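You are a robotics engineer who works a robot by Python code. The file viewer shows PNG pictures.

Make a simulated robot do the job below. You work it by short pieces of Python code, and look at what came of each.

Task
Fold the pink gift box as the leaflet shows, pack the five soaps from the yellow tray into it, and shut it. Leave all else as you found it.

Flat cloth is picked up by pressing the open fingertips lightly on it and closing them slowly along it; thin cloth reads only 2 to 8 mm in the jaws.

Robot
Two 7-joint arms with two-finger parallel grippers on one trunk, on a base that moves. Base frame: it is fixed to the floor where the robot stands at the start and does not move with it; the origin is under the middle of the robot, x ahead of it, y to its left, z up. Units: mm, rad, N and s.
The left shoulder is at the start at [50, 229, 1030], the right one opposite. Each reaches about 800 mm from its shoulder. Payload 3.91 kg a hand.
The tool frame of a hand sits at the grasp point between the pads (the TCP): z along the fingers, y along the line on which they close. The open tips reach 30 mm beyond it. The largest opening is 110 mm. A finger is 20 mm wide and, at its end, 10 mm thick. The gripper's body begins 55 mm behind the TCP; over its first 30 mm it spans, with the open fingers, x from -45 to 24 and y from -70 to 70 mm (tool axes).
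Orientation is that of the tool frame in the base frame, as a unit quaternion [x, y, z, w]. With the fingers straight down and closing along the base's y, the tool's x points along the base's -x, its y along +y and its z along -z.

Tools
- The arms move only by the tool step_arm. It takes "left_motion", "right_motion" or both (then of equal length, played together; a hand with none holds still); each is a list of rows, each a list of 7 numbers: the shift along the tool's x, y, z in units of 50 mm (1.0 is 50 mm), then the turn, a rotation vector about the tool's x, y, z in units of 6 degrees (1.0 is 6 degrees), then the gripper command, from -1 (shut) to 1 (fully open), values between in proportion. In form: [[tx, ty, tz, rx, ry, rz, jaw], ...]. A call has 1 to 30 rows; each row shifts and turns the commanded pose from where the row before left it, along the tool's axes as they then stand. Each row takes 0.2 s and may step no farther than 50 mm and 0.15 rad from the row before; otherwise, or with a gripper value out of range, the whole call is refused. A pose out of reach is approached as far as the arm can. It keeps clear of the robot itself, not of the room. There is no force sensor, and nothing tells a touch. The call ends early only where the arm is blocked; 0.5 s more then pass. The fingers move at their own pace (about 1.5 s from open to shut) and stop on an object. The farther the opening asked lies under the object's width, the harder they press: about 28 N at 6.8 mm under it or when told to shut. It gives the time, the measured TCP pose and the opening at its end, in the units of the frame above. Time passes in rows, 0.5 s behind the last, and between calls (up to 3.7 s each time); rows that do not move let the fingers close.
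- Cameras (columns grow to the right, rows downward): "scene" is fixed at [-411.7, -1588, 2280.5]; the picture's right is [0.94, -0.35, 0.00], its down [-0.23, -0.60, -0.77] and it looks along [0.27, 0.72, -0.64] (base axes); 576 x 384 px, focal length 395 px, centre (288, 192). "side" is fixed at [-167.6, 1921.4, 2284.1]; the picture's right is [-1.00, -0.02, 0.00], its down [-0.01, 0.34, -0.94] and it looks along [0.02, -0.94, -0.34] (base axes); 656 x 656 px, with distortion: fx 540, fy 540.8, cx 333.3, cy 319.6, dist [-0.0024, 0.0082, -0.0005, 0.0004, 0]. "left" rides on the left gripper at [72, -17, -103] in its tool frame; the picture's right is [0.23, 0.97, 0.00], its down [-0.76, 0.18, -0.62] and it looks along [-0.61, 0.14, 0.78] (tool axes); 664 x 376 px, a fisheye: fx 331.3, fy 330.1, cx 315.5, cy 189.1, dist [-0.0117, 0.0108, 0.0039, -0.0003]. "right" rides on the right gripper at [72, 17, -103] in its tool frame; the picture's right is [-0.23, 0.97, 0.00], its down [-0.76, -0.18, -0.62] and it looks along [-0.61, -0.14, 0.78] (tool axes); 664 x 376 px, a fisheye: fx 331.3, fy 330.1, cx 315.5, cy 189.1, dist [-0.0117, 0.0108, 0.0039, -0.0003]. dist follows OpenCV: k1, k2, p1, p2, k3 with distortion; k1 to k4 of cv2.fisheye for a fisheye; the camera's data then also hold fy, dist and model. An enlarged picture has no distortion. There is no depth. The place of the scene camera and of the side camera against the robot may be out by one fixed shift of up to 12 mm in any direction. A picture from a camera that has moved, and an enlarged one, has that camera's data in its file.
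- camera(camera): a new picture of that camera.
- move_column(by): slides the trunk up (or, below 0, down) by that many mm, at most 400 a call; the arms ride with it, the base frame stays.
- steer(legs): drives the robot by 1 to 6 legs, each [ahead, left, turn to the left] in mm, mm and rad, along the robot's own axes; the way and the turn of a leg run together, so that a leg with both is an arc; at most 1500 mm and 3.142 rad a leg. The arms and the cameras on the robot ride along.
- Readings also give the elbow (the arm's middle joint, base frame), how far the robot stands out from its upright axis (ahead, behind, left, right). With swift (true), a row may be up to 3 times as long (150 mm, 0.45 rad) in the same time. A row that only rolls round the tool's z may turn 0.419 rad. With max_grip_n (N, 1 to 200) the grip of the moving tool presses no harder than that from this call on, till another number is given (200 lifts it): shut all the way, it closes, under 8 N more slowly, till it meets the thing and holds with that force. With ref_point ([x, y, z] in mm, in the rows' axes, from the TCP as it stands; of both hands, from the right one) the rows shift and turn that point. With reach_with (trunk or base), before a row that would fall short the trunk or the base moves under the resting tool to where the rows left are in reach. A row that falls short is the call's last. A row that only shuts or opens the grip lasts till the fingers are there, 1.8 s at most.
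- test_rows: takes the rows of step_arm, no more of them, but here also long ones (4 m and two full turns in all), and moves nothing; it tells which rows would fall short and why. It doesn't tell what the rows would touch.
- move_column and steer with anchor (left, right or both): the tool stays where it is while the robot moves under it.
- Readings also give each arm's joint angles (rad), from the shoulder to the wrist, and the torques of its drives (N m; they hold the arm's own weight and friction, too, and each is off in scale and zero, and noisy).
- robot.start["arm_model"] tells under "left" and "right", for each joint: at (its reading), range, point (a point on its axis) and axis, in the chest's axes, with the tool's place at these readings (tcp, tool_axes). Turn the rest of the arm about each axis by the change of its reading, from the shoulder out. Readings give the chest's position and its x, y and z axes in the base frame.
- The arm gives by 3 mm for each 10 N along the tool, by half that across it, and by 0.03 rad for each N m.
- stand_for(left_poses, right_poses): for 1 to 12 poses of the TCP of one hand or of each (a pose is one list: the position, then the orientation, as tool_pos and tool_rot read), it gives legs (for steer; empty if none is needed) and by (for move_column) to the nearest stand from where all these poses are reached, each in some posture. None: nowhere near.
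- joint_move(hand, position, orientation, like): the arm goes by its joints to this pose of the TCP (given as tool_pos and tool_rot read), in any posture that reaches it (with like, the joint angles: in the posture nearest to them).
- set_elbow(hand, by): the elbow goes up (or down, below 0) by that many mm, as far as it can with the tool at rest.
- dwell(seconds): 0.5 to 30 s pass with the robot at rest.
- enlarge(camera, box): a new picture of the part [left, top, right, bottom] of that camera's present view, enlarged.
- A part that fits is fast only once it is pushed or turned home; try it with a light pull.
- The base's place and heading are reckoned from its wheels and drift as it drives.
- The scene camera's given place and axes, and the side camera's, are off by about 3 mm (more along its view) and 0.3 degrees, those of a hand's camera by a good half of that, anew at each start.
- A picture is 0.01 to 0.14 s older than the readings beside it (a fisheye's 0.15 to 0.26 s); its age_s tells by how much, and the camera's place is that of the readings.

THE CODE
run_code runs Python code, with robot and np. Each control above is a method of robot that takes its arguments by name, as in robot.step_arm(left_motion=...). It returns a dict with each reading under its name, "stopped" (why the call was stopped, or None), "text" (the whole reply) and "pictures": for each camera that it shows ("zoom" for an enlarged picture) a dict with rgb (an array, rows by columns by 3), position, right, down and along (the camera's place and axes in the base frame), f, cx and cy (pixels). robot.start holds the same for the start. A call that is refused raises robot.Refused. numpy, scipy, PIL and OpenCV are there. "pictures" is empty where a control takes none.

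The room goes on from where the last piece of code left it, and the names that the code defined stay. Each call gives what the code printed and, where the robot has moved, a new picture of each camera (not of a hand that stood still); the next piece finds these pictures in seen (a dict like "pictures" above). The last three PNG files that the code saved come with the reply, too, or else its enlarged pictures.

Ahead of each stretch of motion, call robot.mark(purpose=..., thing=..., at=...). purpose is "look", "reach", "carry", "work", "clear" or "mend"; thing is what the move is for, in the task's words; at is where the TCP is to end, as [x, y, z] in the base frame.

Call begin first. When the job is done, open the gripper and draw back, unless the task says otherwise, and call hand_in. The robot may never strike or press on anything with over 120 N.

Request:
begin()

```text
The code runs in /workdir/runs/start0.
clock: 0.0
left_tool_pos: [526.7, 199.5, 941.7]
left_tool_rot: [0.0, 1.0, 0.0, 0.0]
left_gripper_width: 110.1
left_joint angles: [1.45, 0.564, -1.042, 1.421, 1.386, -2.011, 0.787]
left_joint torques: [14.33, -0.31, 6.23, 0.43, 0.06, 0.16, 0.11]
left_elbow: [321.4, 380.7, 1005.5]
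right_tool_pos: [378.2, -173.6, 966.5]
right_tool_rot: [0.001, 1.0, 0.001, 0.0]
right_gripper_width: 109.8
right_joint angles: [1.511, 0.759, -1.059, 2.032, -1.391, 2.011, -1.841]
right_joint torques: [12.12, 0.02, 5.9, -1.1, 0.0, 0.01, 0.05]
right_elbow: [289.0, -431.6, 1028.5]
trunk travel left (down, up): [-250.0, 253.0]
robot x, y, heading: [0.7, 4.0, 0.004]
stands out: [575.0, 295.0, 454.0, 499.0]
chest position: [1.2, 0.1, 1030.1]
chest axes: [[1.0, 0.0, 0.0], [0.0, 1.0, 0.0], [0.0, 0.0, 1.0]]
at 0 s; pictures: scene, right, left, side
```

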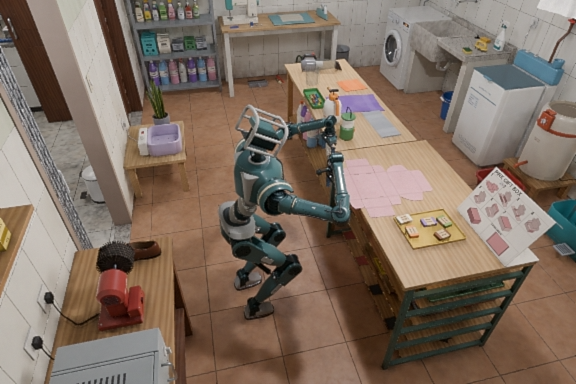

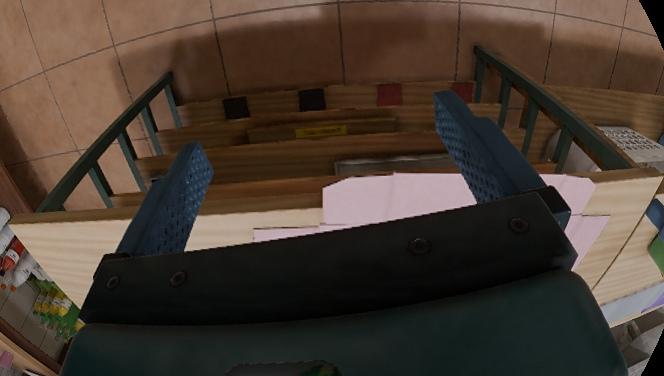

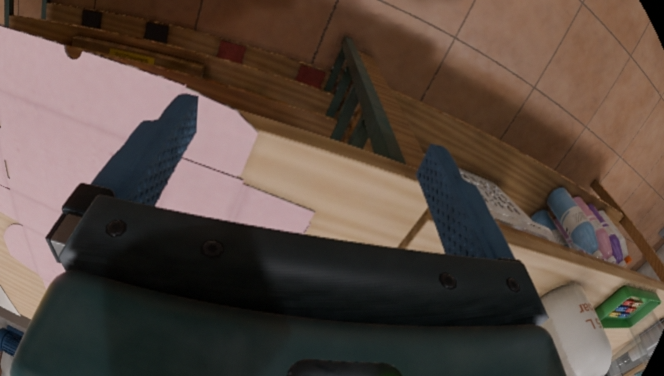

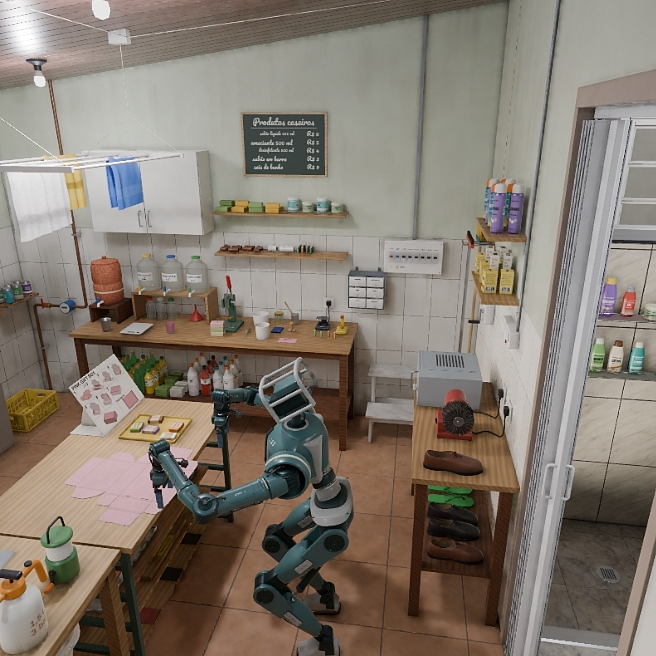

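```python
from PIL import Image
import cv2, json
print(robot.start.keys())
print(json.dumps(robot.start['arm_model'],default=str))
def sv(p,name):
    Image.fromarray(p['rgb']).save(name)
r=robot.enlarge(camera='scene',box=[455,160,560,270]); sv(r['pictures']['zoom'],'a.png'); Z1=r['pictures']['zoom']
print(r['text'], Z1['rgb'].shape)
r=robot.enlarge(camera='side',box=[60,345,160,445]); sv(r['pictures']['zoom'],'b.png'); Z2=r['pictures']['zoom']
r=robot.enlarge(camera='scene',box=[335,140,475,260]); sv(r['pictures']['zoom'],'c.png'); Z3=r['pictures']['zoom']
for k,v in robot.start['pictures'].items():
    print(k,{a:b for a,b in v.items() if a!='rgb'})
```

```text
dict_keys(['stopped', 'text', 'clock', 'left_tool_pos', 'left_tool_rot', 'left_gripper_width', 'left_joint angles', 'left_joint torques', 'left_elbow', 'right_tool_pos', 'right_tool_rot', 'right_gripper_width', 'right_joint angles', 'right_joint torques', 'right_elbow', 'trunk travel left (down, up)', 'robot x, y, heading', 'stands out', 'chest position', 'chest axes', 'pictures', 'arm_model'])
{"left": {"at": [1.45037, 0.56444, -1.04179, 1.42052, 1.38509, -2.0101, 0.78732], "range": [[-1.15192, 2.96706], [-0.40143, 2.56563], [-2.56563, 2.56563], [0.03491, 2.51327], [-2.86234, 2.86234], [-2.00713, 2.00713], [-3.00197, 3.00197]], "point": [[50.0, 164.6, 0.0], [50.0, 229.0, 0.0], [128.0, 278.7, -9.4], [320.4, 380.2, -22.6], [396.8, 331.5, 14.9], [527.1, 200.7, 101.7], [527.1, 200.7, 46.7]], "axis": [[0.0, -1.0, 0.0], [0.1202, 0.0, 0.9927], [-0.8388, -0.5349, 0.1016], [0.1642, -0.4264, -0.8895], [-0.6389, 0.6411, -0.4252], [-0.7083, -0.7059, 0.0], [0.0, 0.0, 1.0]], "slides": [false, false, false, false, false, false, false], "tcp": [527.1, 200.7, -88.3], "tool_axes": [[-1.0, -0.0002, 0.0], [-0.0002, 1.0, 0.0], [0.0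, 0.0, -1.0]]}, "right": {"at": [1.51058, 0.75957, -1.05889, 2.03121, -1.39085, 2.00992, -1.84115], "range": [[-1.15192, 2.96706], [-0.40143, 2.56563], [-2.56563, 2.56563], [0.03491, 2.51327], [-2.86234, 2.86234], [-2.00713, 2.00713], [-3.00197, 3.00197]], "point": [[50.0, -164.6, 0.0], [50.0, -229.0, 0.0], [117.3, -293.0, -4.1], [287.0, -429.8, -4.5], [328.7, -352.8, 39.6], [378.0, -174.8, 126.3], [378.0, -174.8, 71.3]], "axis": [[0.0, -1.0, 0.0], [-0.0602, 0.0, -0.9982], [0.7239, -0.6886, -0.0436], [-0.2842, -0.3552, 0.8905], [0.2416, 0.8723, 0.4251], [-0.9637, 0.2669, -0.0002], [0.0001, -0.0002, -1.0]], "slides": [false, false, false, false, false, false, false], "tcp": [378.0, -174.9, -63.7], "tool_axes": [[-1.0, -0.0001, -0.0001], [-0.0001, 1.0, -0.0002], [0.0001, -0.0002, -1.0]]}}
3.49 times; it has an f, cx and cy of its own (384, 576, 3)
scene {'position': array([ -411.7, -1588. ,  2280.5]), 'right': array([ 0.9359, -0.3522,  0.    ]), 'down': array([-0.2268, -0.6025, -0.7652]), 'along': array([ 0.2695,  0.7162, -0.6438]), 'f': 394.7, 'cx': 288.0, 'cy': 192.0, 'age_s': 0.072}
right {'position': array([ 304.8, -157.8, 1071.3]), 'right': array([ 2.270e-01,  9.739e-01, -3.000e-04]), 'down': array([ 0.7615, -0.1772,  0.6235]), 'along': array([ 0.6072, -0.1417, -0.7818]), 'f': 331.3, 'cx': 315.5, 'cy': 189.1, 'fy': 330.1, 'dist': array([-0.0117,  0.0108,  0.0039, -0.0003]), 'model': 'fisheye', 'age_s': 0.212}
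left {'position': array([ 454.1,  182.8, 1044.7]), 'right': array([-2.285e-01,  9.735e-01,  5.000e-04]), 'down': array([0.7621, 0.1786, 0.6224]), 'along': array([ 0.6058,  0.1426, -0.7828]), 'f': 331.3, 'cx': 315.5, 'cy': 189.1, 'fy': 330.1, 'dist': array([-0.0117,  0.0108,  0.0039, -0.0003]), 'model': 'fisheye', 'age_s': 0.205}
side {'position': array([-167.6, 1921.4, 2284.1]), 'right': array([-0.9998, -0.0184,  0.    ]), 'down': array([-0.0062,  0.3386, -0.9409]), 'along': array([ 0.0173, -0.9408, -0.3386]), 'f': 540.0, 'cx': 333.3, 'cy': 319.6, 'fy': 540.8, 'dist': array([-0.0024,  0.0082, -0.0005,  0.0004,  0.    ]), 'model': 'radial', 'age_s': 0.063}
at 0 s; pictures: a.png, b.png, c.png
```

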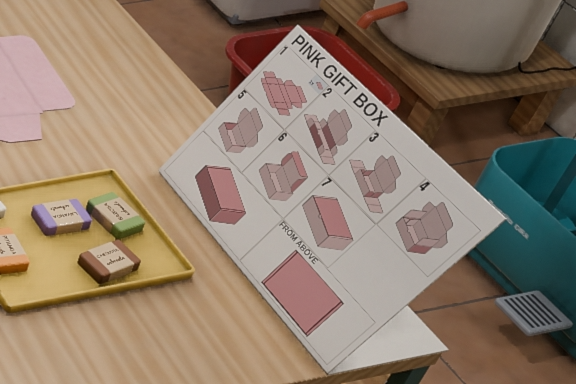

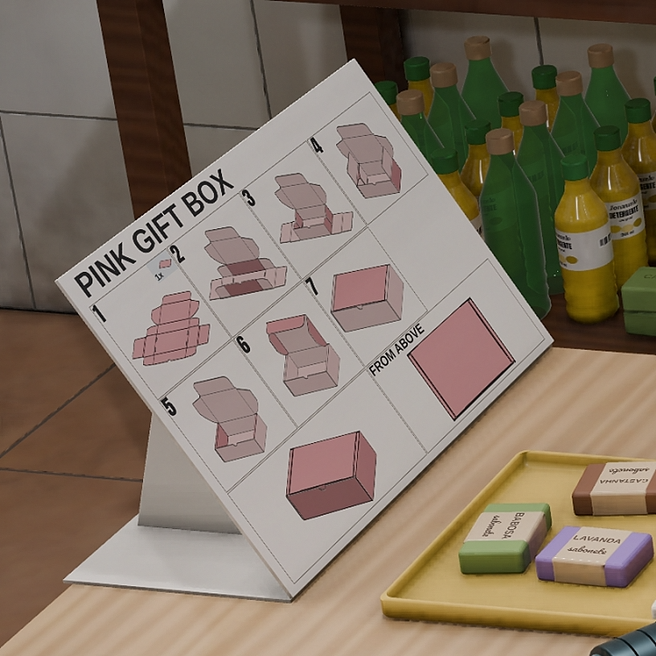

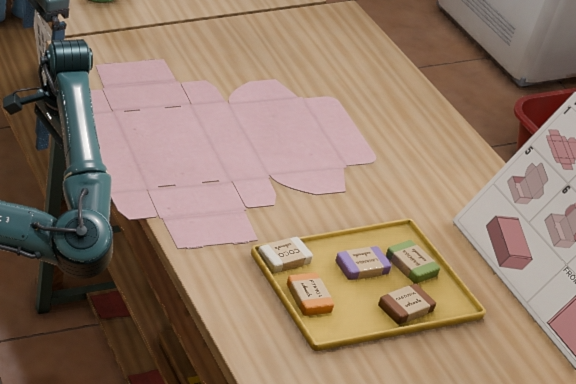

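```python
def zoom(cam,box,name):
    r=robot.enlarge(camera=cam,box=box); p=r['pictures']['zoom']; sv(p,name); print(r['text']); return p
p=zoom('side',[76,375,110,409],'a.png')
p=zoom('side',[96,357,130,391],'b.png')
p=zoom('side',[84,385,128,429],'c.png')
```

```text
15.51 times; it has an f, cx and cy of its own
15.51 times; it has an f, cx and cy of its own
14.89 times; it has an f, cx and cy of its own
at 0 s; pictures: a.png, b.png, c.png
```

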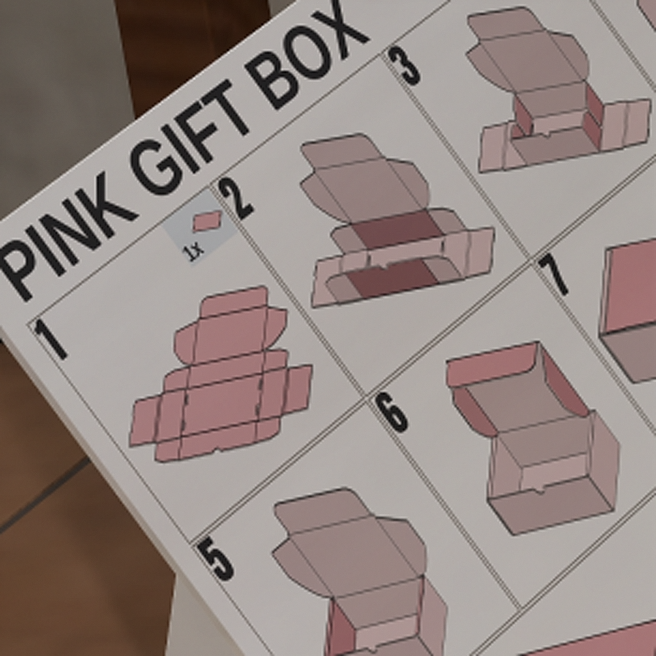

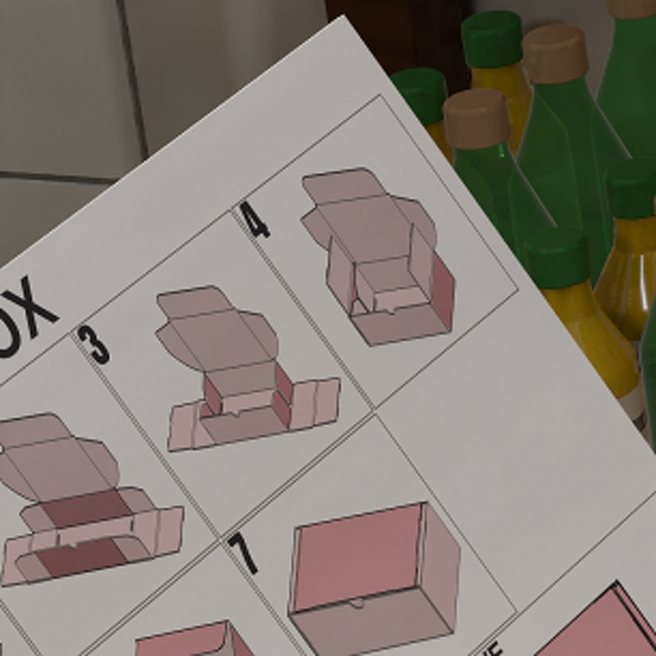

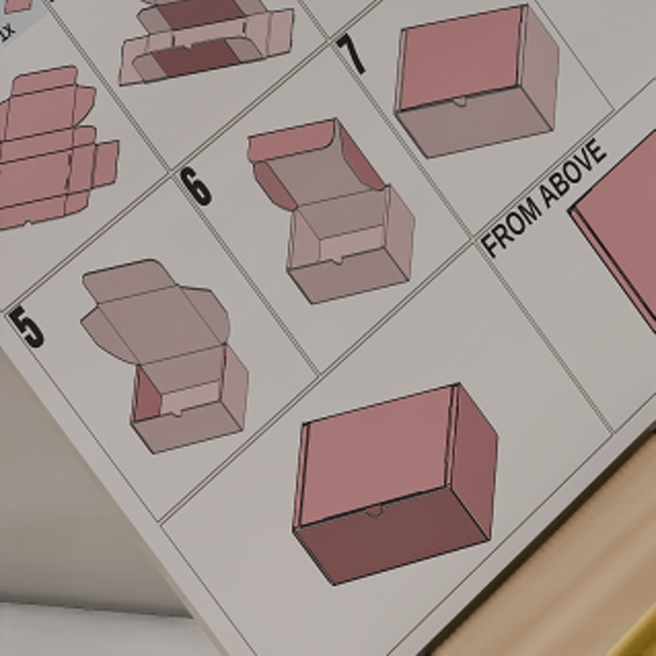

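```python
S1=zoom('side',[58,440,178,540],'a.png')
S2=zoom('scene',[338,150,434,226],'b.png')
S3=zoom('side',[112,400,202,450],'c.png')
for p in (S1,S2,S3): print({a:b for a,b in p.items() if a!='rgb'},p['rgb'].shape)
```

```text
5.46 times; it has an f, cx and cy of its own
5.05 times; it has an f, cx and cy of its own
7.28 times; it has an f, cx and cy of its own
{'position': array([-167.6, 1921.4, 2284.1]), 'right': array([-0.9998, -0.0184,  0.    ]), 'down': array([-0.0062,  0.3386, -0.9409]), 'along': array([ 0.0173, -0.9408, -0.3386]), 'f': 2948.9, 'cx': 1504.4, 'cy': -602.0, 'age_s': 0.063} (656, 656, 3)
{'position': array([ -411.7, -1588. ,  2280.5]), 'right': array([ 0.9359, -0.3522,  0.    ]), 'down': array([-0.2268, -0.6025, -0.7652]), 'along': array([ 0.2695,  0.7162, -0.6438]), 'f': 1994.4, 'cx': -207.2, 'cy': 212.2, 'age_s': 0.072} (384, 576, 3)
{'position': array([-167.6, 1921.4, 2284.1]), 'right': array([-0.9998, -0.0184,  0.    ]), 'down': array([-0.0062,  0.3386, -0.9409]), 'along': array([ 0.0173, -0.9408, -0.3386]), 'f': 3931.9, 'cx': 1612.7, 'cy': -439.0, 'age_s': 0.063} (656, 656, 3)
at 0 s; pictures: a.png, b.png, c.png
```

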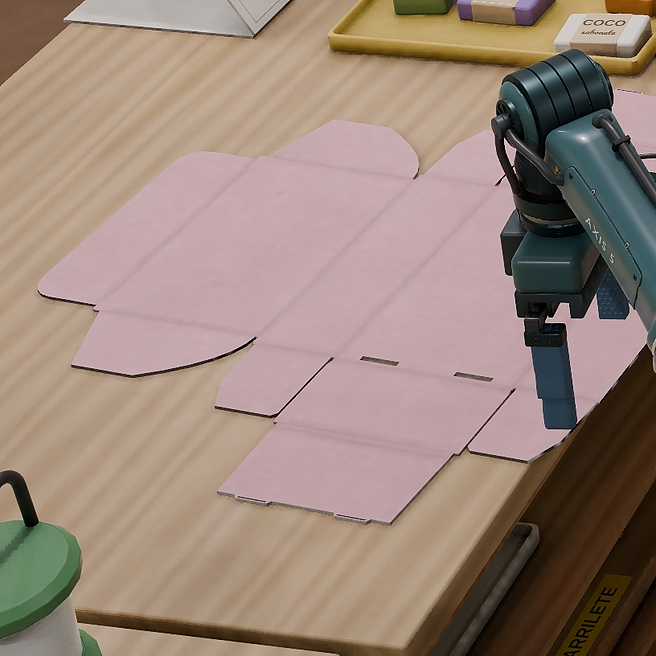

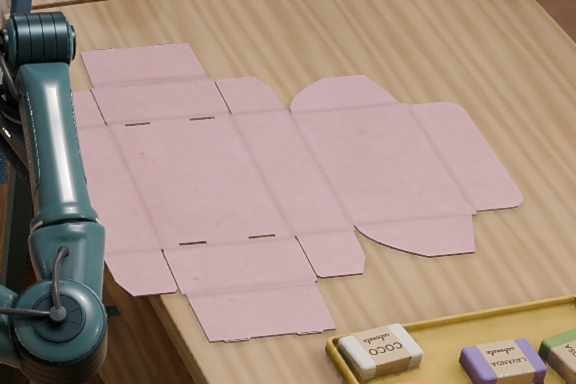

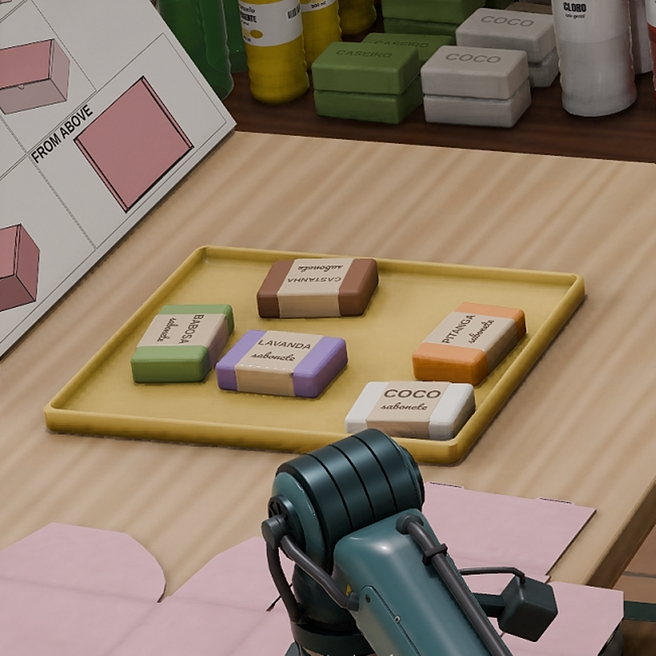

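```python
from scipy.spatial.transform import Rotation as Rot
np.set_printoptions(precision=1,suppress=True,linewidth=160)
def ray(p,u,v):
    f=p['f']; fy=p.get('fy',f)
    x=(u-p['cx'])/f; y=(v-p['cy'])/fy
    m=p.get('model')
    if m=='fisheye':
        xy=cv2.fisheye.undistortPoints(np.array([[[x,y]]],float),np.eye(3),np.array(p['dist'],float))[0,0]; x,y=xy
    elif m=='radial':
        xy=cv2.undistortPoints(np.array([[[x,y]]],float),np.eye(3),np.array(p['dist'],float))[0,0]; x,y=xy
    d=np.array(p['right'])*x+np.array(p['down'])*y+np.array(p['along'])
    return np.array(p['position'],float),d/np.linalg.norm(d)
def proj(p,X):
    X=np.atleast_2d(np.array(X,float))-np.array(p['position'])
    c=np.stack([X@np.array(p['right']),X@np.array(p['down']),X@np.array(p['along'])],1)
    f=p['f']; fy=p.get('fy',f); m=p.get('model')
    if m=='fisheye':
        r=np.hypot(c[:,0],c[:,1]); th=np.arctan2(r,c[:,2]); k=p['dist']
        td=th*(1+k[0]*th**2+k[1]*th**4+k[2]*th**6+k[3]*th**8)
        x=c[:,0]/np.maximum(r,1e-9)*td; y=c[:,1]/np.maximum(r,1e-9)*td
    else:
        x=c[:,0]/c[:,2]; y=c[:,1]/c[:,2]
        if m=='radial':
            k=p['dist']; r2=x*x+y*y; g=1+k[0]*r2+k[1]*r2**2+k[4]*r2**3
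            x,y=x*g+2*k[2]*x*y+k[3]*(r2+2*x*x), y*g+k[2]*(r2+2*y*y)+2*k[3]*x*y
    return np.stack([p['cx']+f*x,p['cy']+fy*y],1)
def onz(p,u,v,z):
    o,d=ray(p,u,v); return o+d*(z-o[2])/d[2]
def tri(*obs):
    A=np.zeros((3,3)); b=np.zeros(3); rs=[]
    for p,u,v in obs:
        o,d=ray(p,u,v); M=np.eye(3)-np.outer(d,d); A+=M; b+=M@o; rs.append((o,M))
    X=np.linalg.solve(A,b); return X,[round(float(np.linalg.norm(M@(X-o))),1) for o,M in rs]
for a,b in [((218,492),(190,43)),((388,523),(81,51)),((380,361),(202,118)),((474,377),(137,124)),((256,337),(291,112)),((417,178),(356,227)),((72,366),(363,75)),((334,358),(230,113))]:
    print(tri((S1,*a),(S2,*b)))
L0=robot.start['pictures']['left']; R0=robot.start['pictures']['right']
def ortho(p,z,x0,x1,y0,y1,s=1.5):
    # top view: up = +x, left = +y
    xs=np.arange(x1,x0,-1/s); ys=np.arange(y1,y0,-1/s)
    X,Y=np.meshgrid(xs,ys,indexing='ij')
    uv=proj(p,np.stack([X.ravel(),Y.ravel(),np.full(X.size,z)],1)).astype(np.float32)
    im=cv2.remap(np.ascontiguousarray(p['rgb']),uv[:,0].reshape(X.shape),uv[:,1].reshape(X.shape),cv2.INTER_CUBIC)
    return im
def grid(im,x0,x1,y0,y1,s,st=50):
    im=im.copy()
    for x in np.arange(np.ceil(x0/st)*st,x1,st):
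        r=int(round((x1-x)*s)); im[r,::4]=(0,0,255); cv2.putText(im,str(int(x)),(2,r-2),0,0.4,(0,0,255),1)
    for y in np.arange(np.ceil(y0/st)*st,y1,st):
        c=int(round((y1-y)*s)); im[::4,c]=(0,0,255); cv2.putText(im,str(int(y)),(c+2,12),0,0.4,(0,0,255),1)
    return im
```

```text
(array([800. , 188.2, 806.5]), [1.5, 1.5])
(array([662.1, 220.3, 807.9]), [2.6, 2.6])
(array([735.5,  42.4, 808.4]), [2.5, 2.5])
(array([656.1,  59.7, 808.2]), [2.6, 2.6])
(array([843.5,  15.2, 808.1]), [2.6, 2.6])
(array([ 796.5, -199.1,  808. ]), [1.4, 1.4])
(array([970.8,  52. , 806.9]), [3.5, 3.5])
(array([772.5,  39.4, 808.3]), [2.5, 2.5])
at 0 s; pictures: none, as the robot has not moved
```

```python
bx=(480,1120,-420,280)
for p,n in ((S1,'a.png'),(S2,'b.png')):
    Image.fromarray(grid(ortho(p,808,*bx,1.5),*bx,1.5)).save(n)
RZ=zoom('right',[230,150,630,300],'c.png')
```

```text
1.14 times; it has an f, cx and cy of its own
at 0 s; pictures: a.png, b.png, c.png
```

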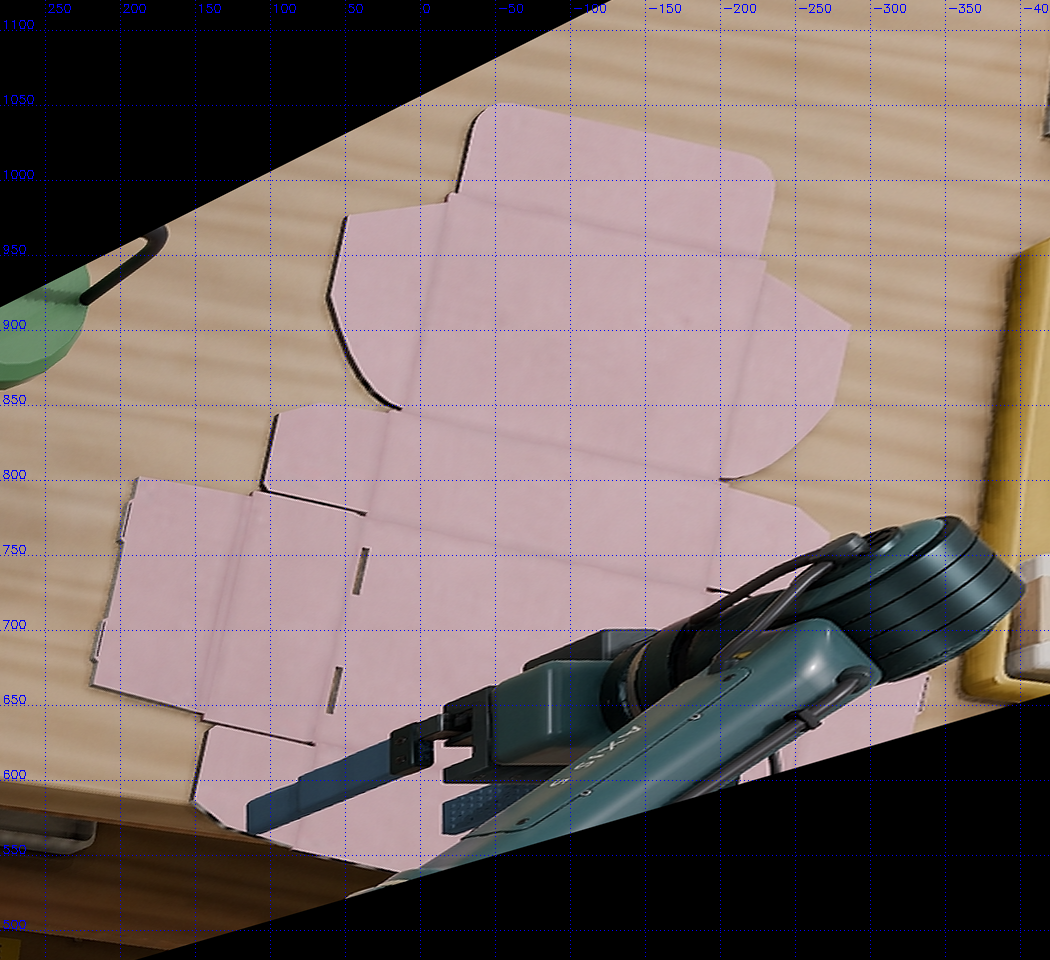

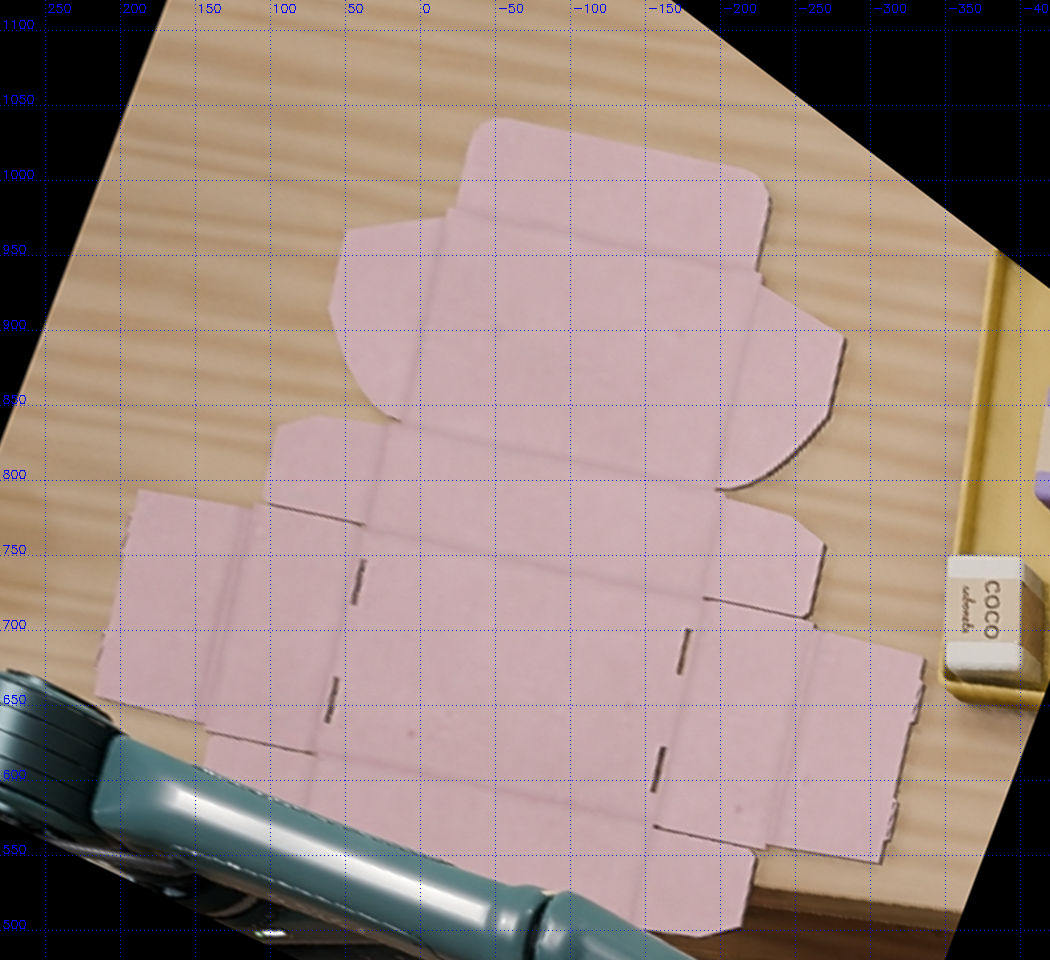

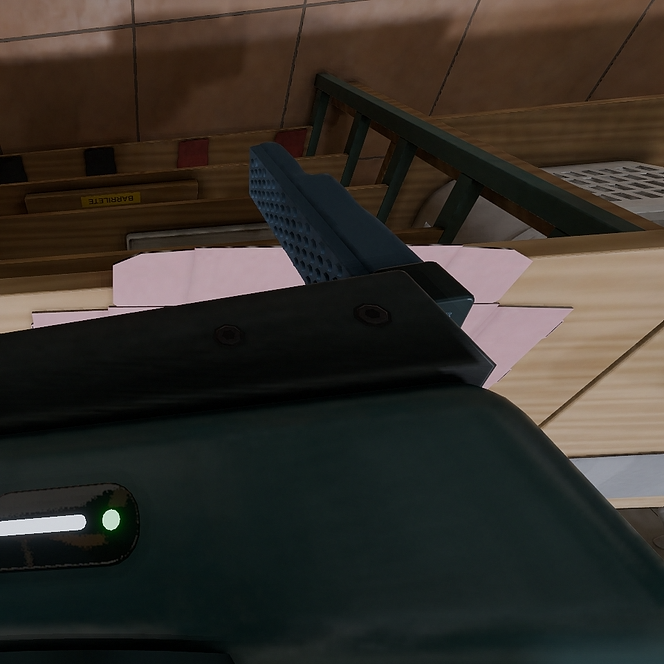

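```python
bx=(440,800,-380,300)
for p,n in ((L0,'a.png'),(R0,'b.png')):
    Image.fromarray(grid(ortho(p,808,*bx,1.5),*bx,1.5)).save(n)
LZ=zoom('left',[0,10,330,240],'c.png')
```

```text
1.17 times; it has an f, cx and cy of its own
at 0 s; pictures: a.png, b.png, c.png
```

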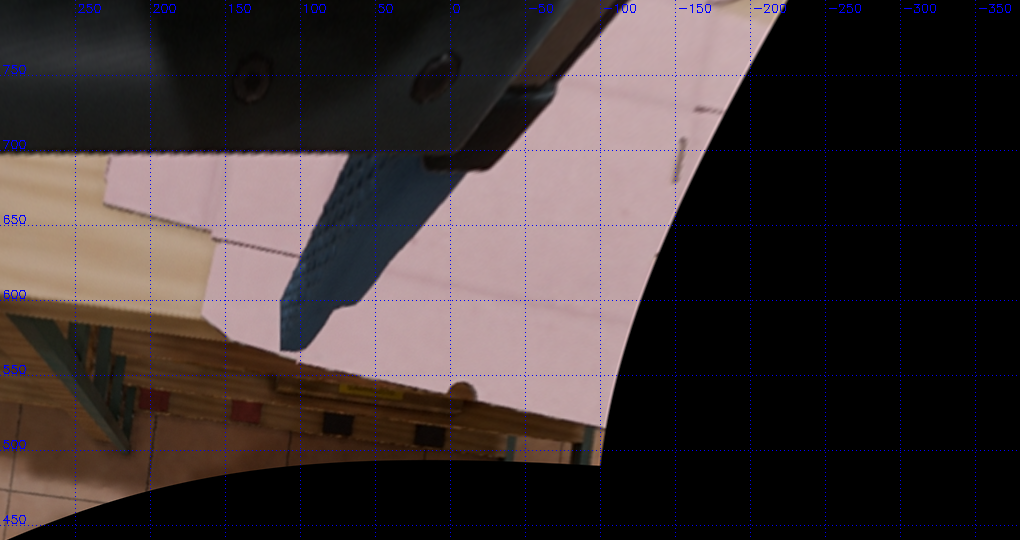

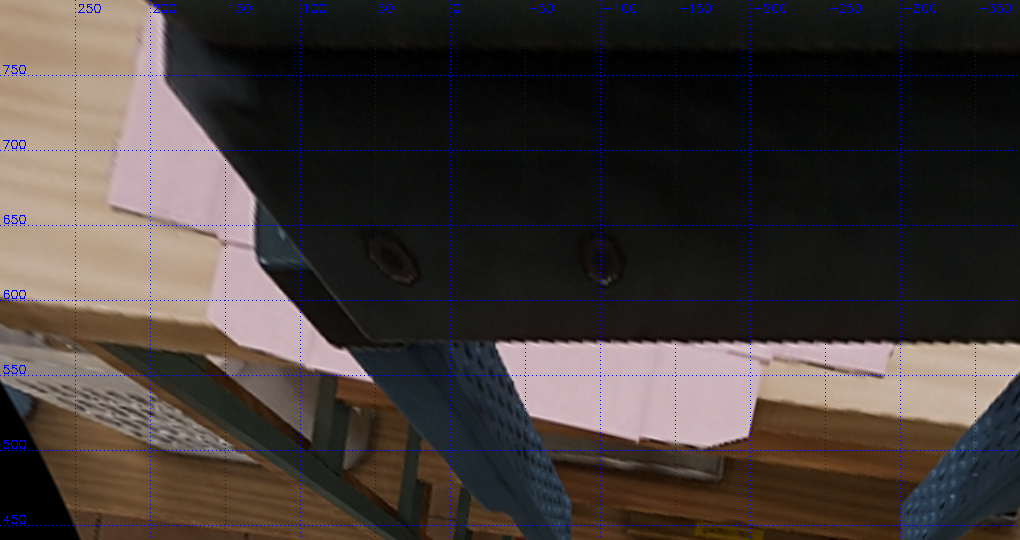

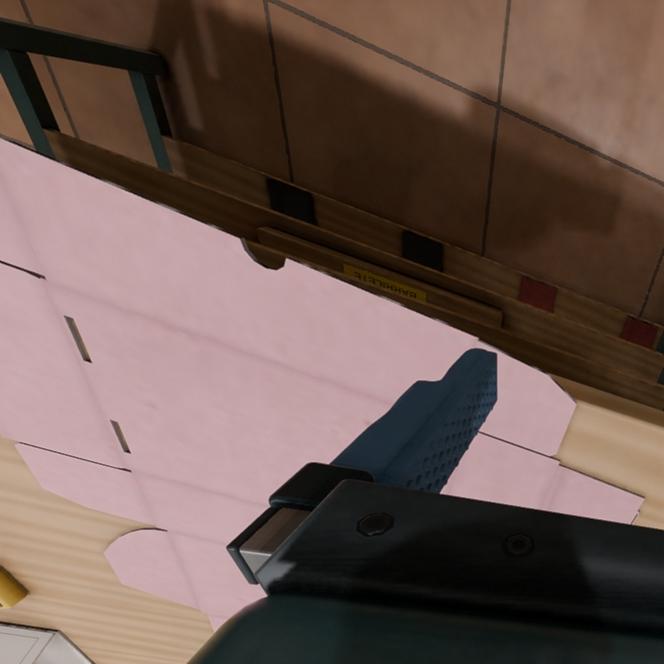

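```python
def orthoB(p,c,ang,z,u0,u1,v0,v1,s=2):
    us=np.arange(u1,u0,-1/s); vs=np.arange(v1,v0,-1/s)
    U,V=np.meshgrid(us,vs,indexing='ij')
    X=c[0]+U*np.cos(ang)-V*np.sin(ang); Y=c[1]+U*np.sin(ang)+V*np.cos(ang)
    uv=proj(p,np.stack([X.ravel(),Y.ravel(),np.full(X.size,z)],1)).astype(np.float32)
    return cv2.remap(np.ascontiguousarray(p['rgb']),uv[:,0].reshape(X.shape),uv[:,1].reshape(X.shape),cv2.INTER_CUBIC)
def enh(im,lo=130,hi=220):
    return np.clip((im.astype(float)-lo)*255/(hi-lo),0,255).astype(np.uint8)
bx=(-170,400,-290,290)
Image.fromarray(grid(enh(orthoB(S2,(669.8,-59.5),np.radians(-12.45),808,*bx)),*bx,2)).save('a.png')
Image.fromarray(grid(enh(orthoB(S1,(676.5,-60),np.radians(-12.45),808,*bx)),*bx,2)).save('b.png')
```

```text
at 0 s; pictures: a.png, b.png
```

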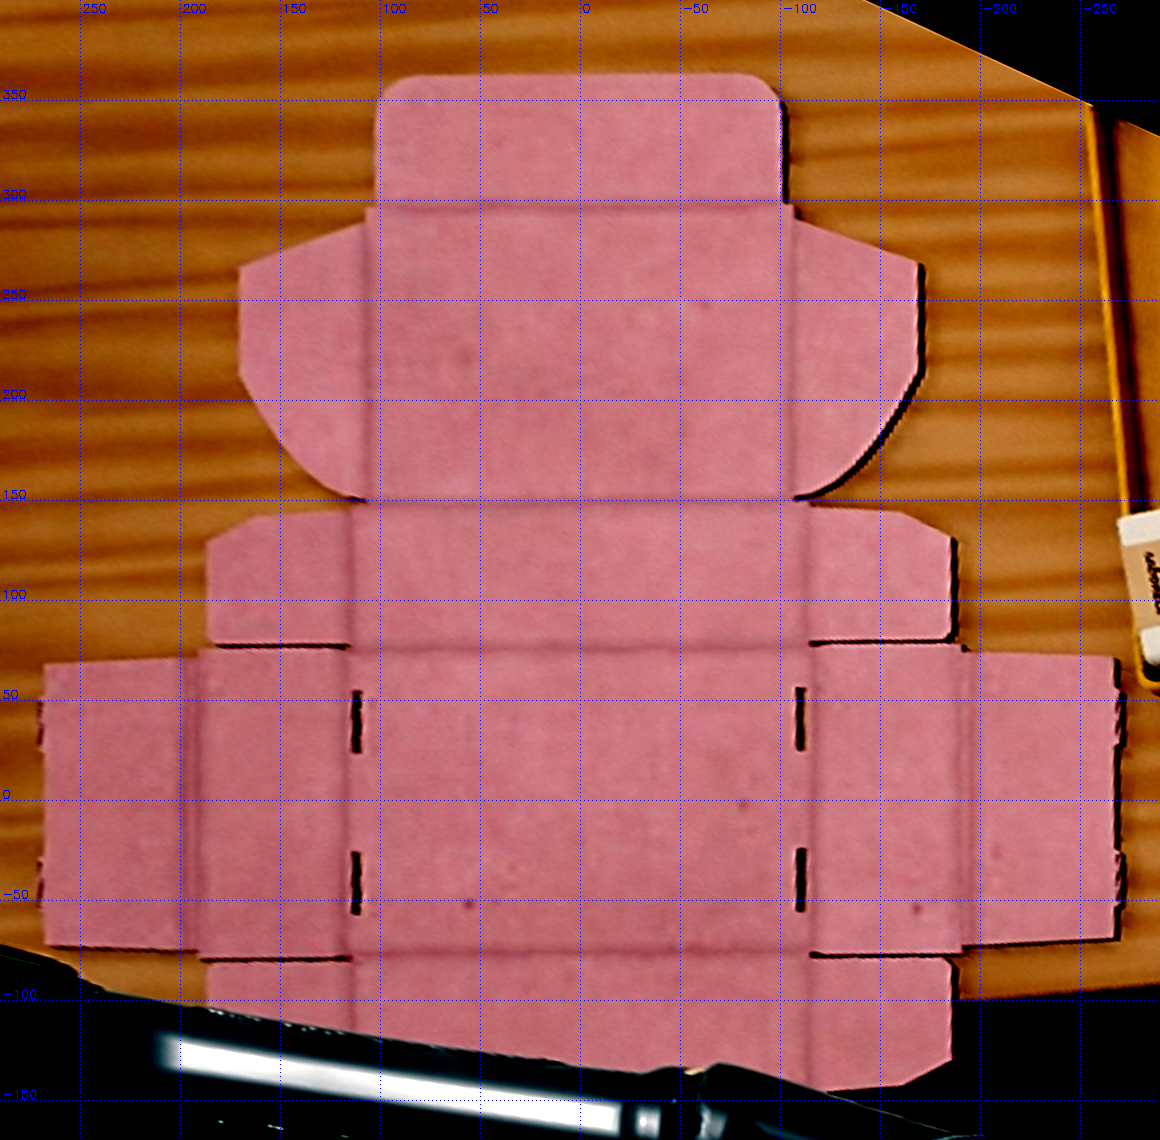

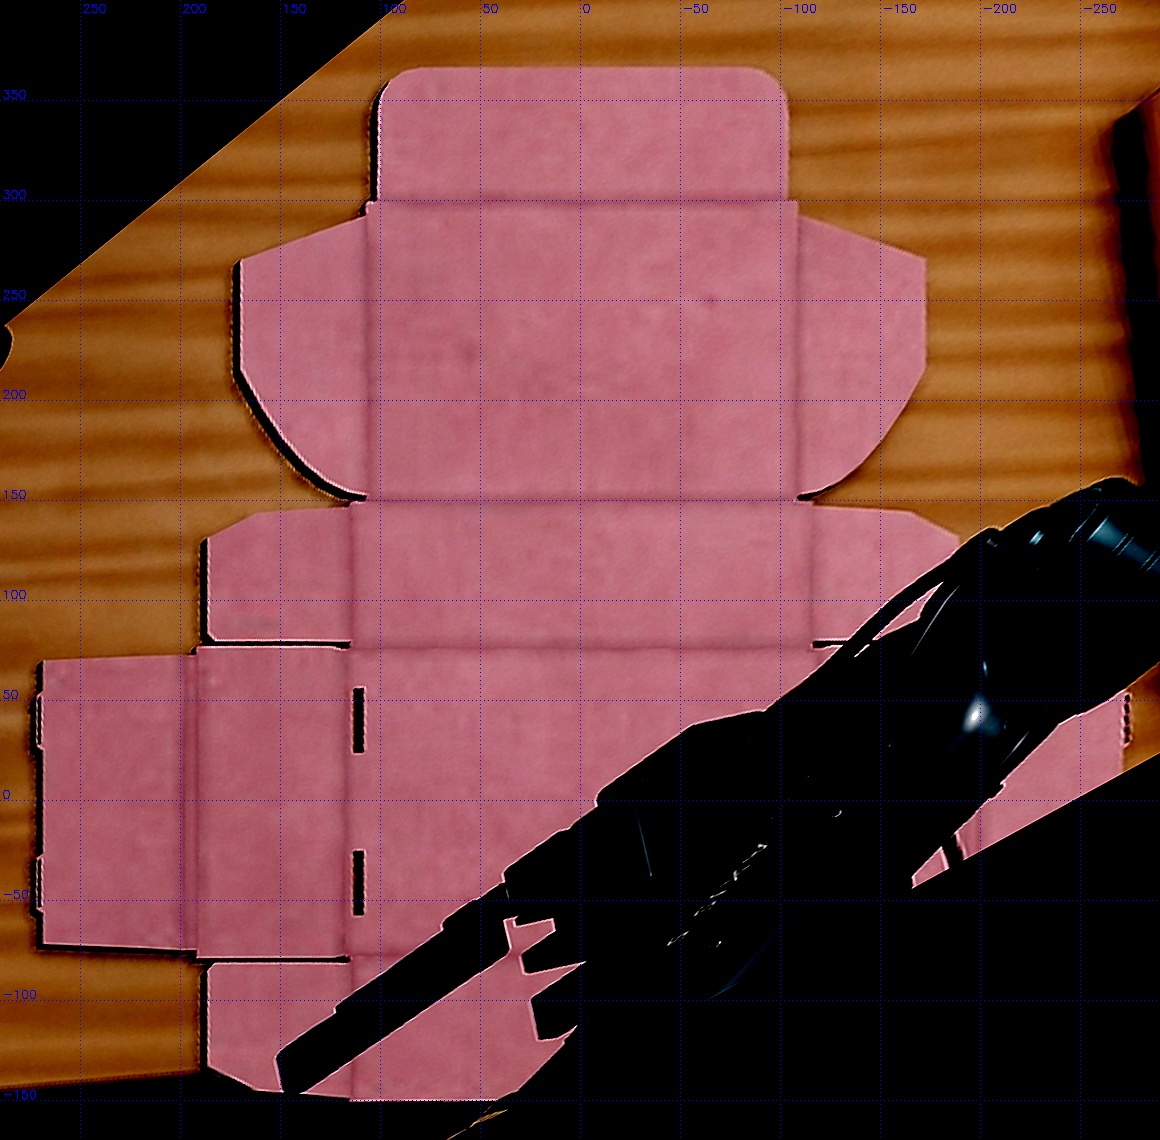

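```python
G1=zoom('side',[135,435,215,515],'a.png')
G2=zoom('scene',[295,110,385,230],'b.png')
G3=zoom('side',[195,375,275,455],'c.png')
for G in (G1,G2,G3):
    print(proj(G,[[526.7,199.5+60,911.7],[526.7,199.5-60,911.7],[378.2,-173.6+60,936.5],[378.2,-173.6-60,936.5]]))
```

```text
8.19 times; it has an f, cx and cy of its own
3.20 times; it has an f, cx and cy of its own
8.19 times; it has an f, cx and cy of its own
[[187.2 625.9]
 [267.1 460.2]
 [681.  125.5]
 [727.7   5.1]]
[[238.6 119.2]
 [265.3 152.5]
 [251.8 239.3]
 [283.3 282.9]]
[[-305.4 1117.6]
 [-225.4  951.7]
 [ 189.   616.7]
 [ 235.7  496.1]]
at 0 s; pictures: a.png, b.png, c.png
```

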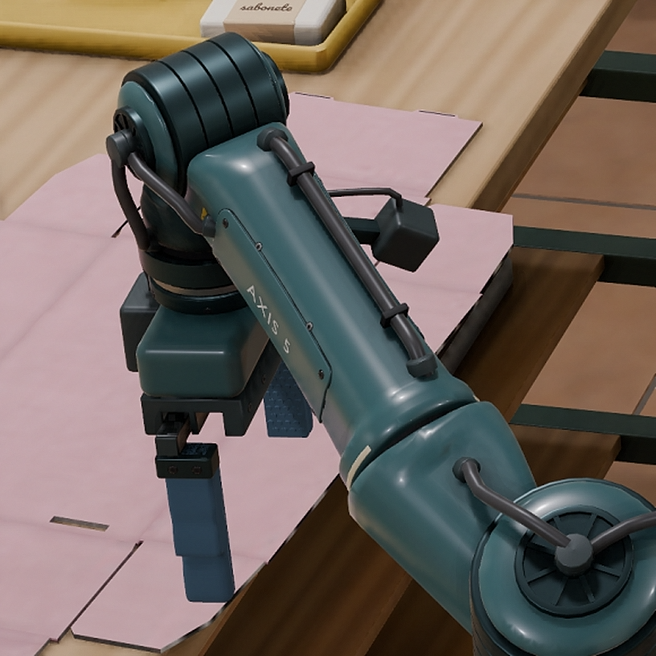

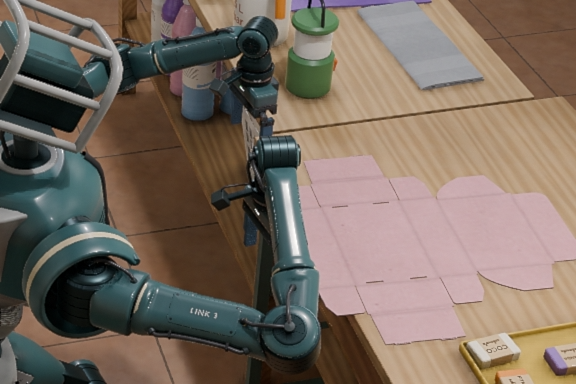

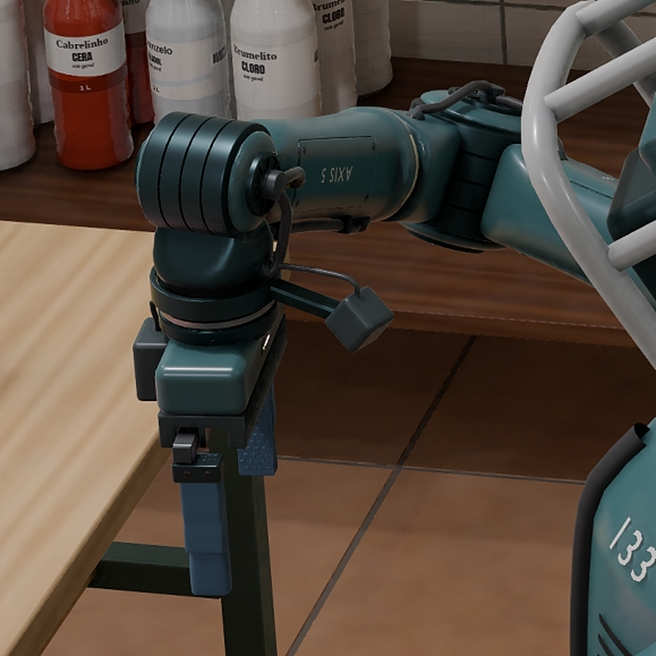

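```python
from scipy.optimize import least_squares
def B2W(pose,P):
    P=np.atleast_2d(np.array(P,float)); c,s=np.cos(pose[2]),np.sin(pose[2])
    return np.stack([pose[0]+P[:,0]*c-P[:,1]*s,pose[1]+P[:,0]*s+P[:,1]*c,pose[3]+P[:,2]],1)
def corr(p,e):
    q=dict(p); R=Rot.from_rotvec(np.radians(e[3:6])).as_matrix()
    q['position']=np.array(p['position'])+e[:3]
    for k in ('right','down','along'): q[k]=R@np.array(p[k])
    return q
def opx(p,c,px,py):  # pixel in ortho -> pixel in picture
    return proj(p,B2W((c[0],c[1],np.radians(-12.45),808),[400-py/2,290-px/2,0]))[0]
obs=[]
cS2=(669.8,-59.5); cS1=(676.5,-60)
for m,px in [((40.5,111),(357,722)),((-40.5,111),(356,883)),((40.5,-111),(801,719)),((-40.5,-111),(800,880)),((299,106.5),(367,208)),((299,-106.5),(793,205)),((70,269),(45,664)),((70,-269),(1114,658))]:
    obs.append(('scene',S2,m,opx(S2,cS2,*px)))
for m,px in [((40.5,111),(358.5,720)),((-40.5,111),(358.5,883)),((299,106.5),(366,202)),((299,-106.5),(798,201)),((70,269),(43,661)),((-71,269),(43,943))]:
    obs.append(('side',S1,m,opx(S1,cS1,*px)))
for m,px in [((-77.5,-115),(44,277)),((-40.5,-111),(78,339)),((40.5,-111),(121,436.5)),((77.5,-115),(131,470)),((-132,186.5),(576,404)),((-78,191),(559,459)),((-71,269),(643,495)),((-150,0),(264,248))]:
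    obs.append(('left',LZ,m,np.array(px)))
for m,px in [((-132,-186.5),(113,264)),((-71,-269),(32,312)),((-132,186.5),(533,261)),((-71,269),(573,308))]:
    obs.append(('right',RZ,m,np.array(px)))
tips=[('side',G1,[526.7,199.5+65,911.7],(211,601)),('side',G3,[378.2,-173.6+65,936.5],(211,596)),('side',G1,[526.7,199.5-55,911.7],(289,437)),('side',G3,[378.2,-173.6-55,936.5],(259,476)),('scene',G2,[526.7,199.5-65,911.7],(235,123))][:4]
def unpack(x):
    E={'scene':x[7:13]+np.r_[x[4:7],0,0,0],'side':x[13:19]+np.r_[x[4:7],0,0,0],'left':x[19:25],'right':x[25:31]}
    return x[:4],E
def res(x):
    pose,E=unpack(x); r=[]
    for c,p,m,px in obs:
        X=B2W(pose,[m[0],m[1],0]); q=corr(p,E[c]); d=np.linalg.norm(X[0]-q['position'])
        r+=list((proj(q,X)[0]-px)*d/p['f']/0.8)
    for c,p,X,px in tips:
        q=corr(p,E[c]); d=np.linalg.norm(X-q['position']); r+=list((proj(q,X)[0]-px)*d/p['f']/1.5)
    r+=list(x[4:7]/7)
    for i,s in ((7,1),(13,1),(19,.55),(25,.55)): r+=list(x[i:i+3]/(2.5*s))+list(x[i+3:i+6]/(0.2*s))
    return np.array(r)
x0=np.zeros(31); x0[:4]=[680,-45,np.radians(-12.45),803]
sol=least_squares(res,x0); pose,E=unpack(sol.x)
np.set_printoptions(precision=2)
print(pose,np.degrees(pose[2]),sol.x[4:7]); print(E); print(sol.fun)
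print(np.sqrt(np.diag(np.linalg.inv(sol.jac.T@sol.jac)))[:4])
```

```text
[683.85 -43.64  -0.21 802.57] -12.27700995051851 [ 4.84  7.82 -7.14]
{'scene': array([ 4.98,  9.18, -7.16,  0.09, -0.2 , -0.04]), 'side': array([ 5.33,  7.47, -8.03,  0.04,  0.02,  0.17]), 'left': array([-0.23,  0.43,  1.83,  0.12, -0.11, -0.05]), 'right': array([ 1.9 , -0.47, -1.21, -0.12, -0.05,  0.05])}
[ 0.66  0.49  0.66  0.88 -0.37 -0.47 -0.33 -0.02  0.66  0.11 -0.52 -0.96 -0.23 -0.22 -0.55  0.14  0.42 -0.26  0.09 -0.27  0.84 -1.17 -0.71  0.72 -0.3   0.49
  0.28  0.67  0.77  1.64  1.08  0.05  0.08 -0.35 -1.73 -0.75 -0.2  -1.44 -0.44  1.01  1.62  2.52 -0.93 -1.99  1.26  0.37 -0.11  0.79 -1.77 -1.02  0.94  0.43
 -0.3  -0.01 -0.31 -0.07  0.17 -0.15 -0.97  0.05  0.69  1.12 -1.02  0.05  0.54 -0.01  0.44 -1.   -0.19  0.19 -0.14 -0.36  0.22  0.11  0.87 -0.17  0.31  1.33
  1.06 -1.04 -0.5   1.38 -0.34 -0.88 -1.1  -0.42  0.44]
[0.75 0.97 0.   0.88]
at 0 s; pictures: none, as the robot has not moved
```

```python
BP=np.array([pose[0],pose[1],pose[2],800.0])
def W2B(X,pose=None):
    pose=BP if pose is None else pose
    X=np.atleast_2d(np.array(X,float)); c,s=np.cos(pose[2]),np.sin(pose[2]); d=X-np.array([pose[0],pose[1],pose[3]])
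    return np.stack([d[:,0]*c+d[:,1]*s,-d[:,0]*s+d[:,1]*c,d[:,2]],1)
def Z(cam,box,name=None):
    p=robot.enlarge(camera=cam,box=[int(b) for b in box])['pictures']['zoom']
    if name: sv(p,name)
    return corr(p,E[cam])
T1=Z('scene',[385,195,481,259],'a.png')
T2=corr(S3,E['side'])
bx=(-200,420,-620,-200)
Image.fromarray(np.hstack([grid(orthoB(p,BP[:2],BP[2],826,*bx,1.6),*bx,1.6) for p in (T1,T2)])).save('b.png')
bx=(-220,100,-350,350)
Image.fromarray(np.vstack([grid(orthoB(p,BP[:2],BP[2],800,*bx,1.5),*bx,1.5) for p in (corr(R0,E['right']),corr(L0,E['left']))])).save('c.png')
```

```text
Traceback (most recent call last):
  File "code10", line 14, in <module>
    Image.fromarray(np.hstack([grid(orthoB(p,BP[:2],BP[2],826,*bx,1.6),*bx,1.6) for p in (T1,T2)])).save('b.png')
                               ~~~~^^^^^^^^^^^^^^^^^^^^^^^^^^^^^^^^^^^^^^^^^^^^
  File "code4", line 48, in grid
    r=int(round((x1-x)*s)); im[r,::4]=(0,0,255); cv2.putText(im,str(int(x)),(2,r-2),0,0.4,(0,0,255),1)
                            ~~^^^^^^^
IndexError: index 992 is out of bounds for axis 0 with size 992
at 0 s; pictures: a.png
```

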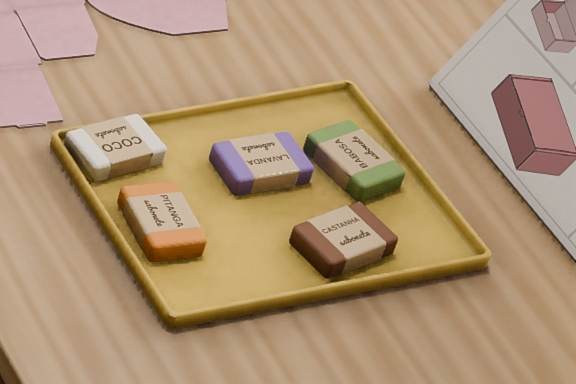

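```python
def grid(im,x0,x1,y0,y1,s,st=50):
    im=im.copy()
    for x in np.arange(np.ceil(x0/st)*st,x1,st):
        r=min(int(round((x1-x)*s)),im.shape[0]-1); im[r,::4]=(0,0,255); cv2.putText(im,str(int(x)),(2,r-2),0,0.4,(0,0,255),1)
    for y in np.arange(np.ceil(y0/st)*st,y1,st):
        c=min(int(round((y1-y)*s)),im.shape[1]-1); im[::4,c]=(0,0,255); cv2.putText(im,str(int(y)),(c+2,12),0,0.4,(0,0,255),1)
    return im
bx=(0,400,-600,-220)
Image.fromarray(np.hstack([grid(orthoB(p,BP[:2],BP[2],826,*bx,2),*bx,2) for p in (T1,T2)])).save('b.png')
bx=(-220,100,-350,350)
Image.fromarray(np.vstack([grid(orthoB(p,BP[:2],BP[2],800,*bx,1.5),*bx,1.5) for p in (corr(R0,E['right']),corr(L0,E['left']))])).save('c.png')
bx=(-700,800,-1000,900)
Image.fromarray(grid(orthoB(corr(robot.start['pictures']['scene'],E['scene']),BP[:2],BP[2],800,*bx,0.6),*bx,0.6,100)).save('a.png')
```

```text
at 0 s; pictures: b.png, c.png, a.png
```

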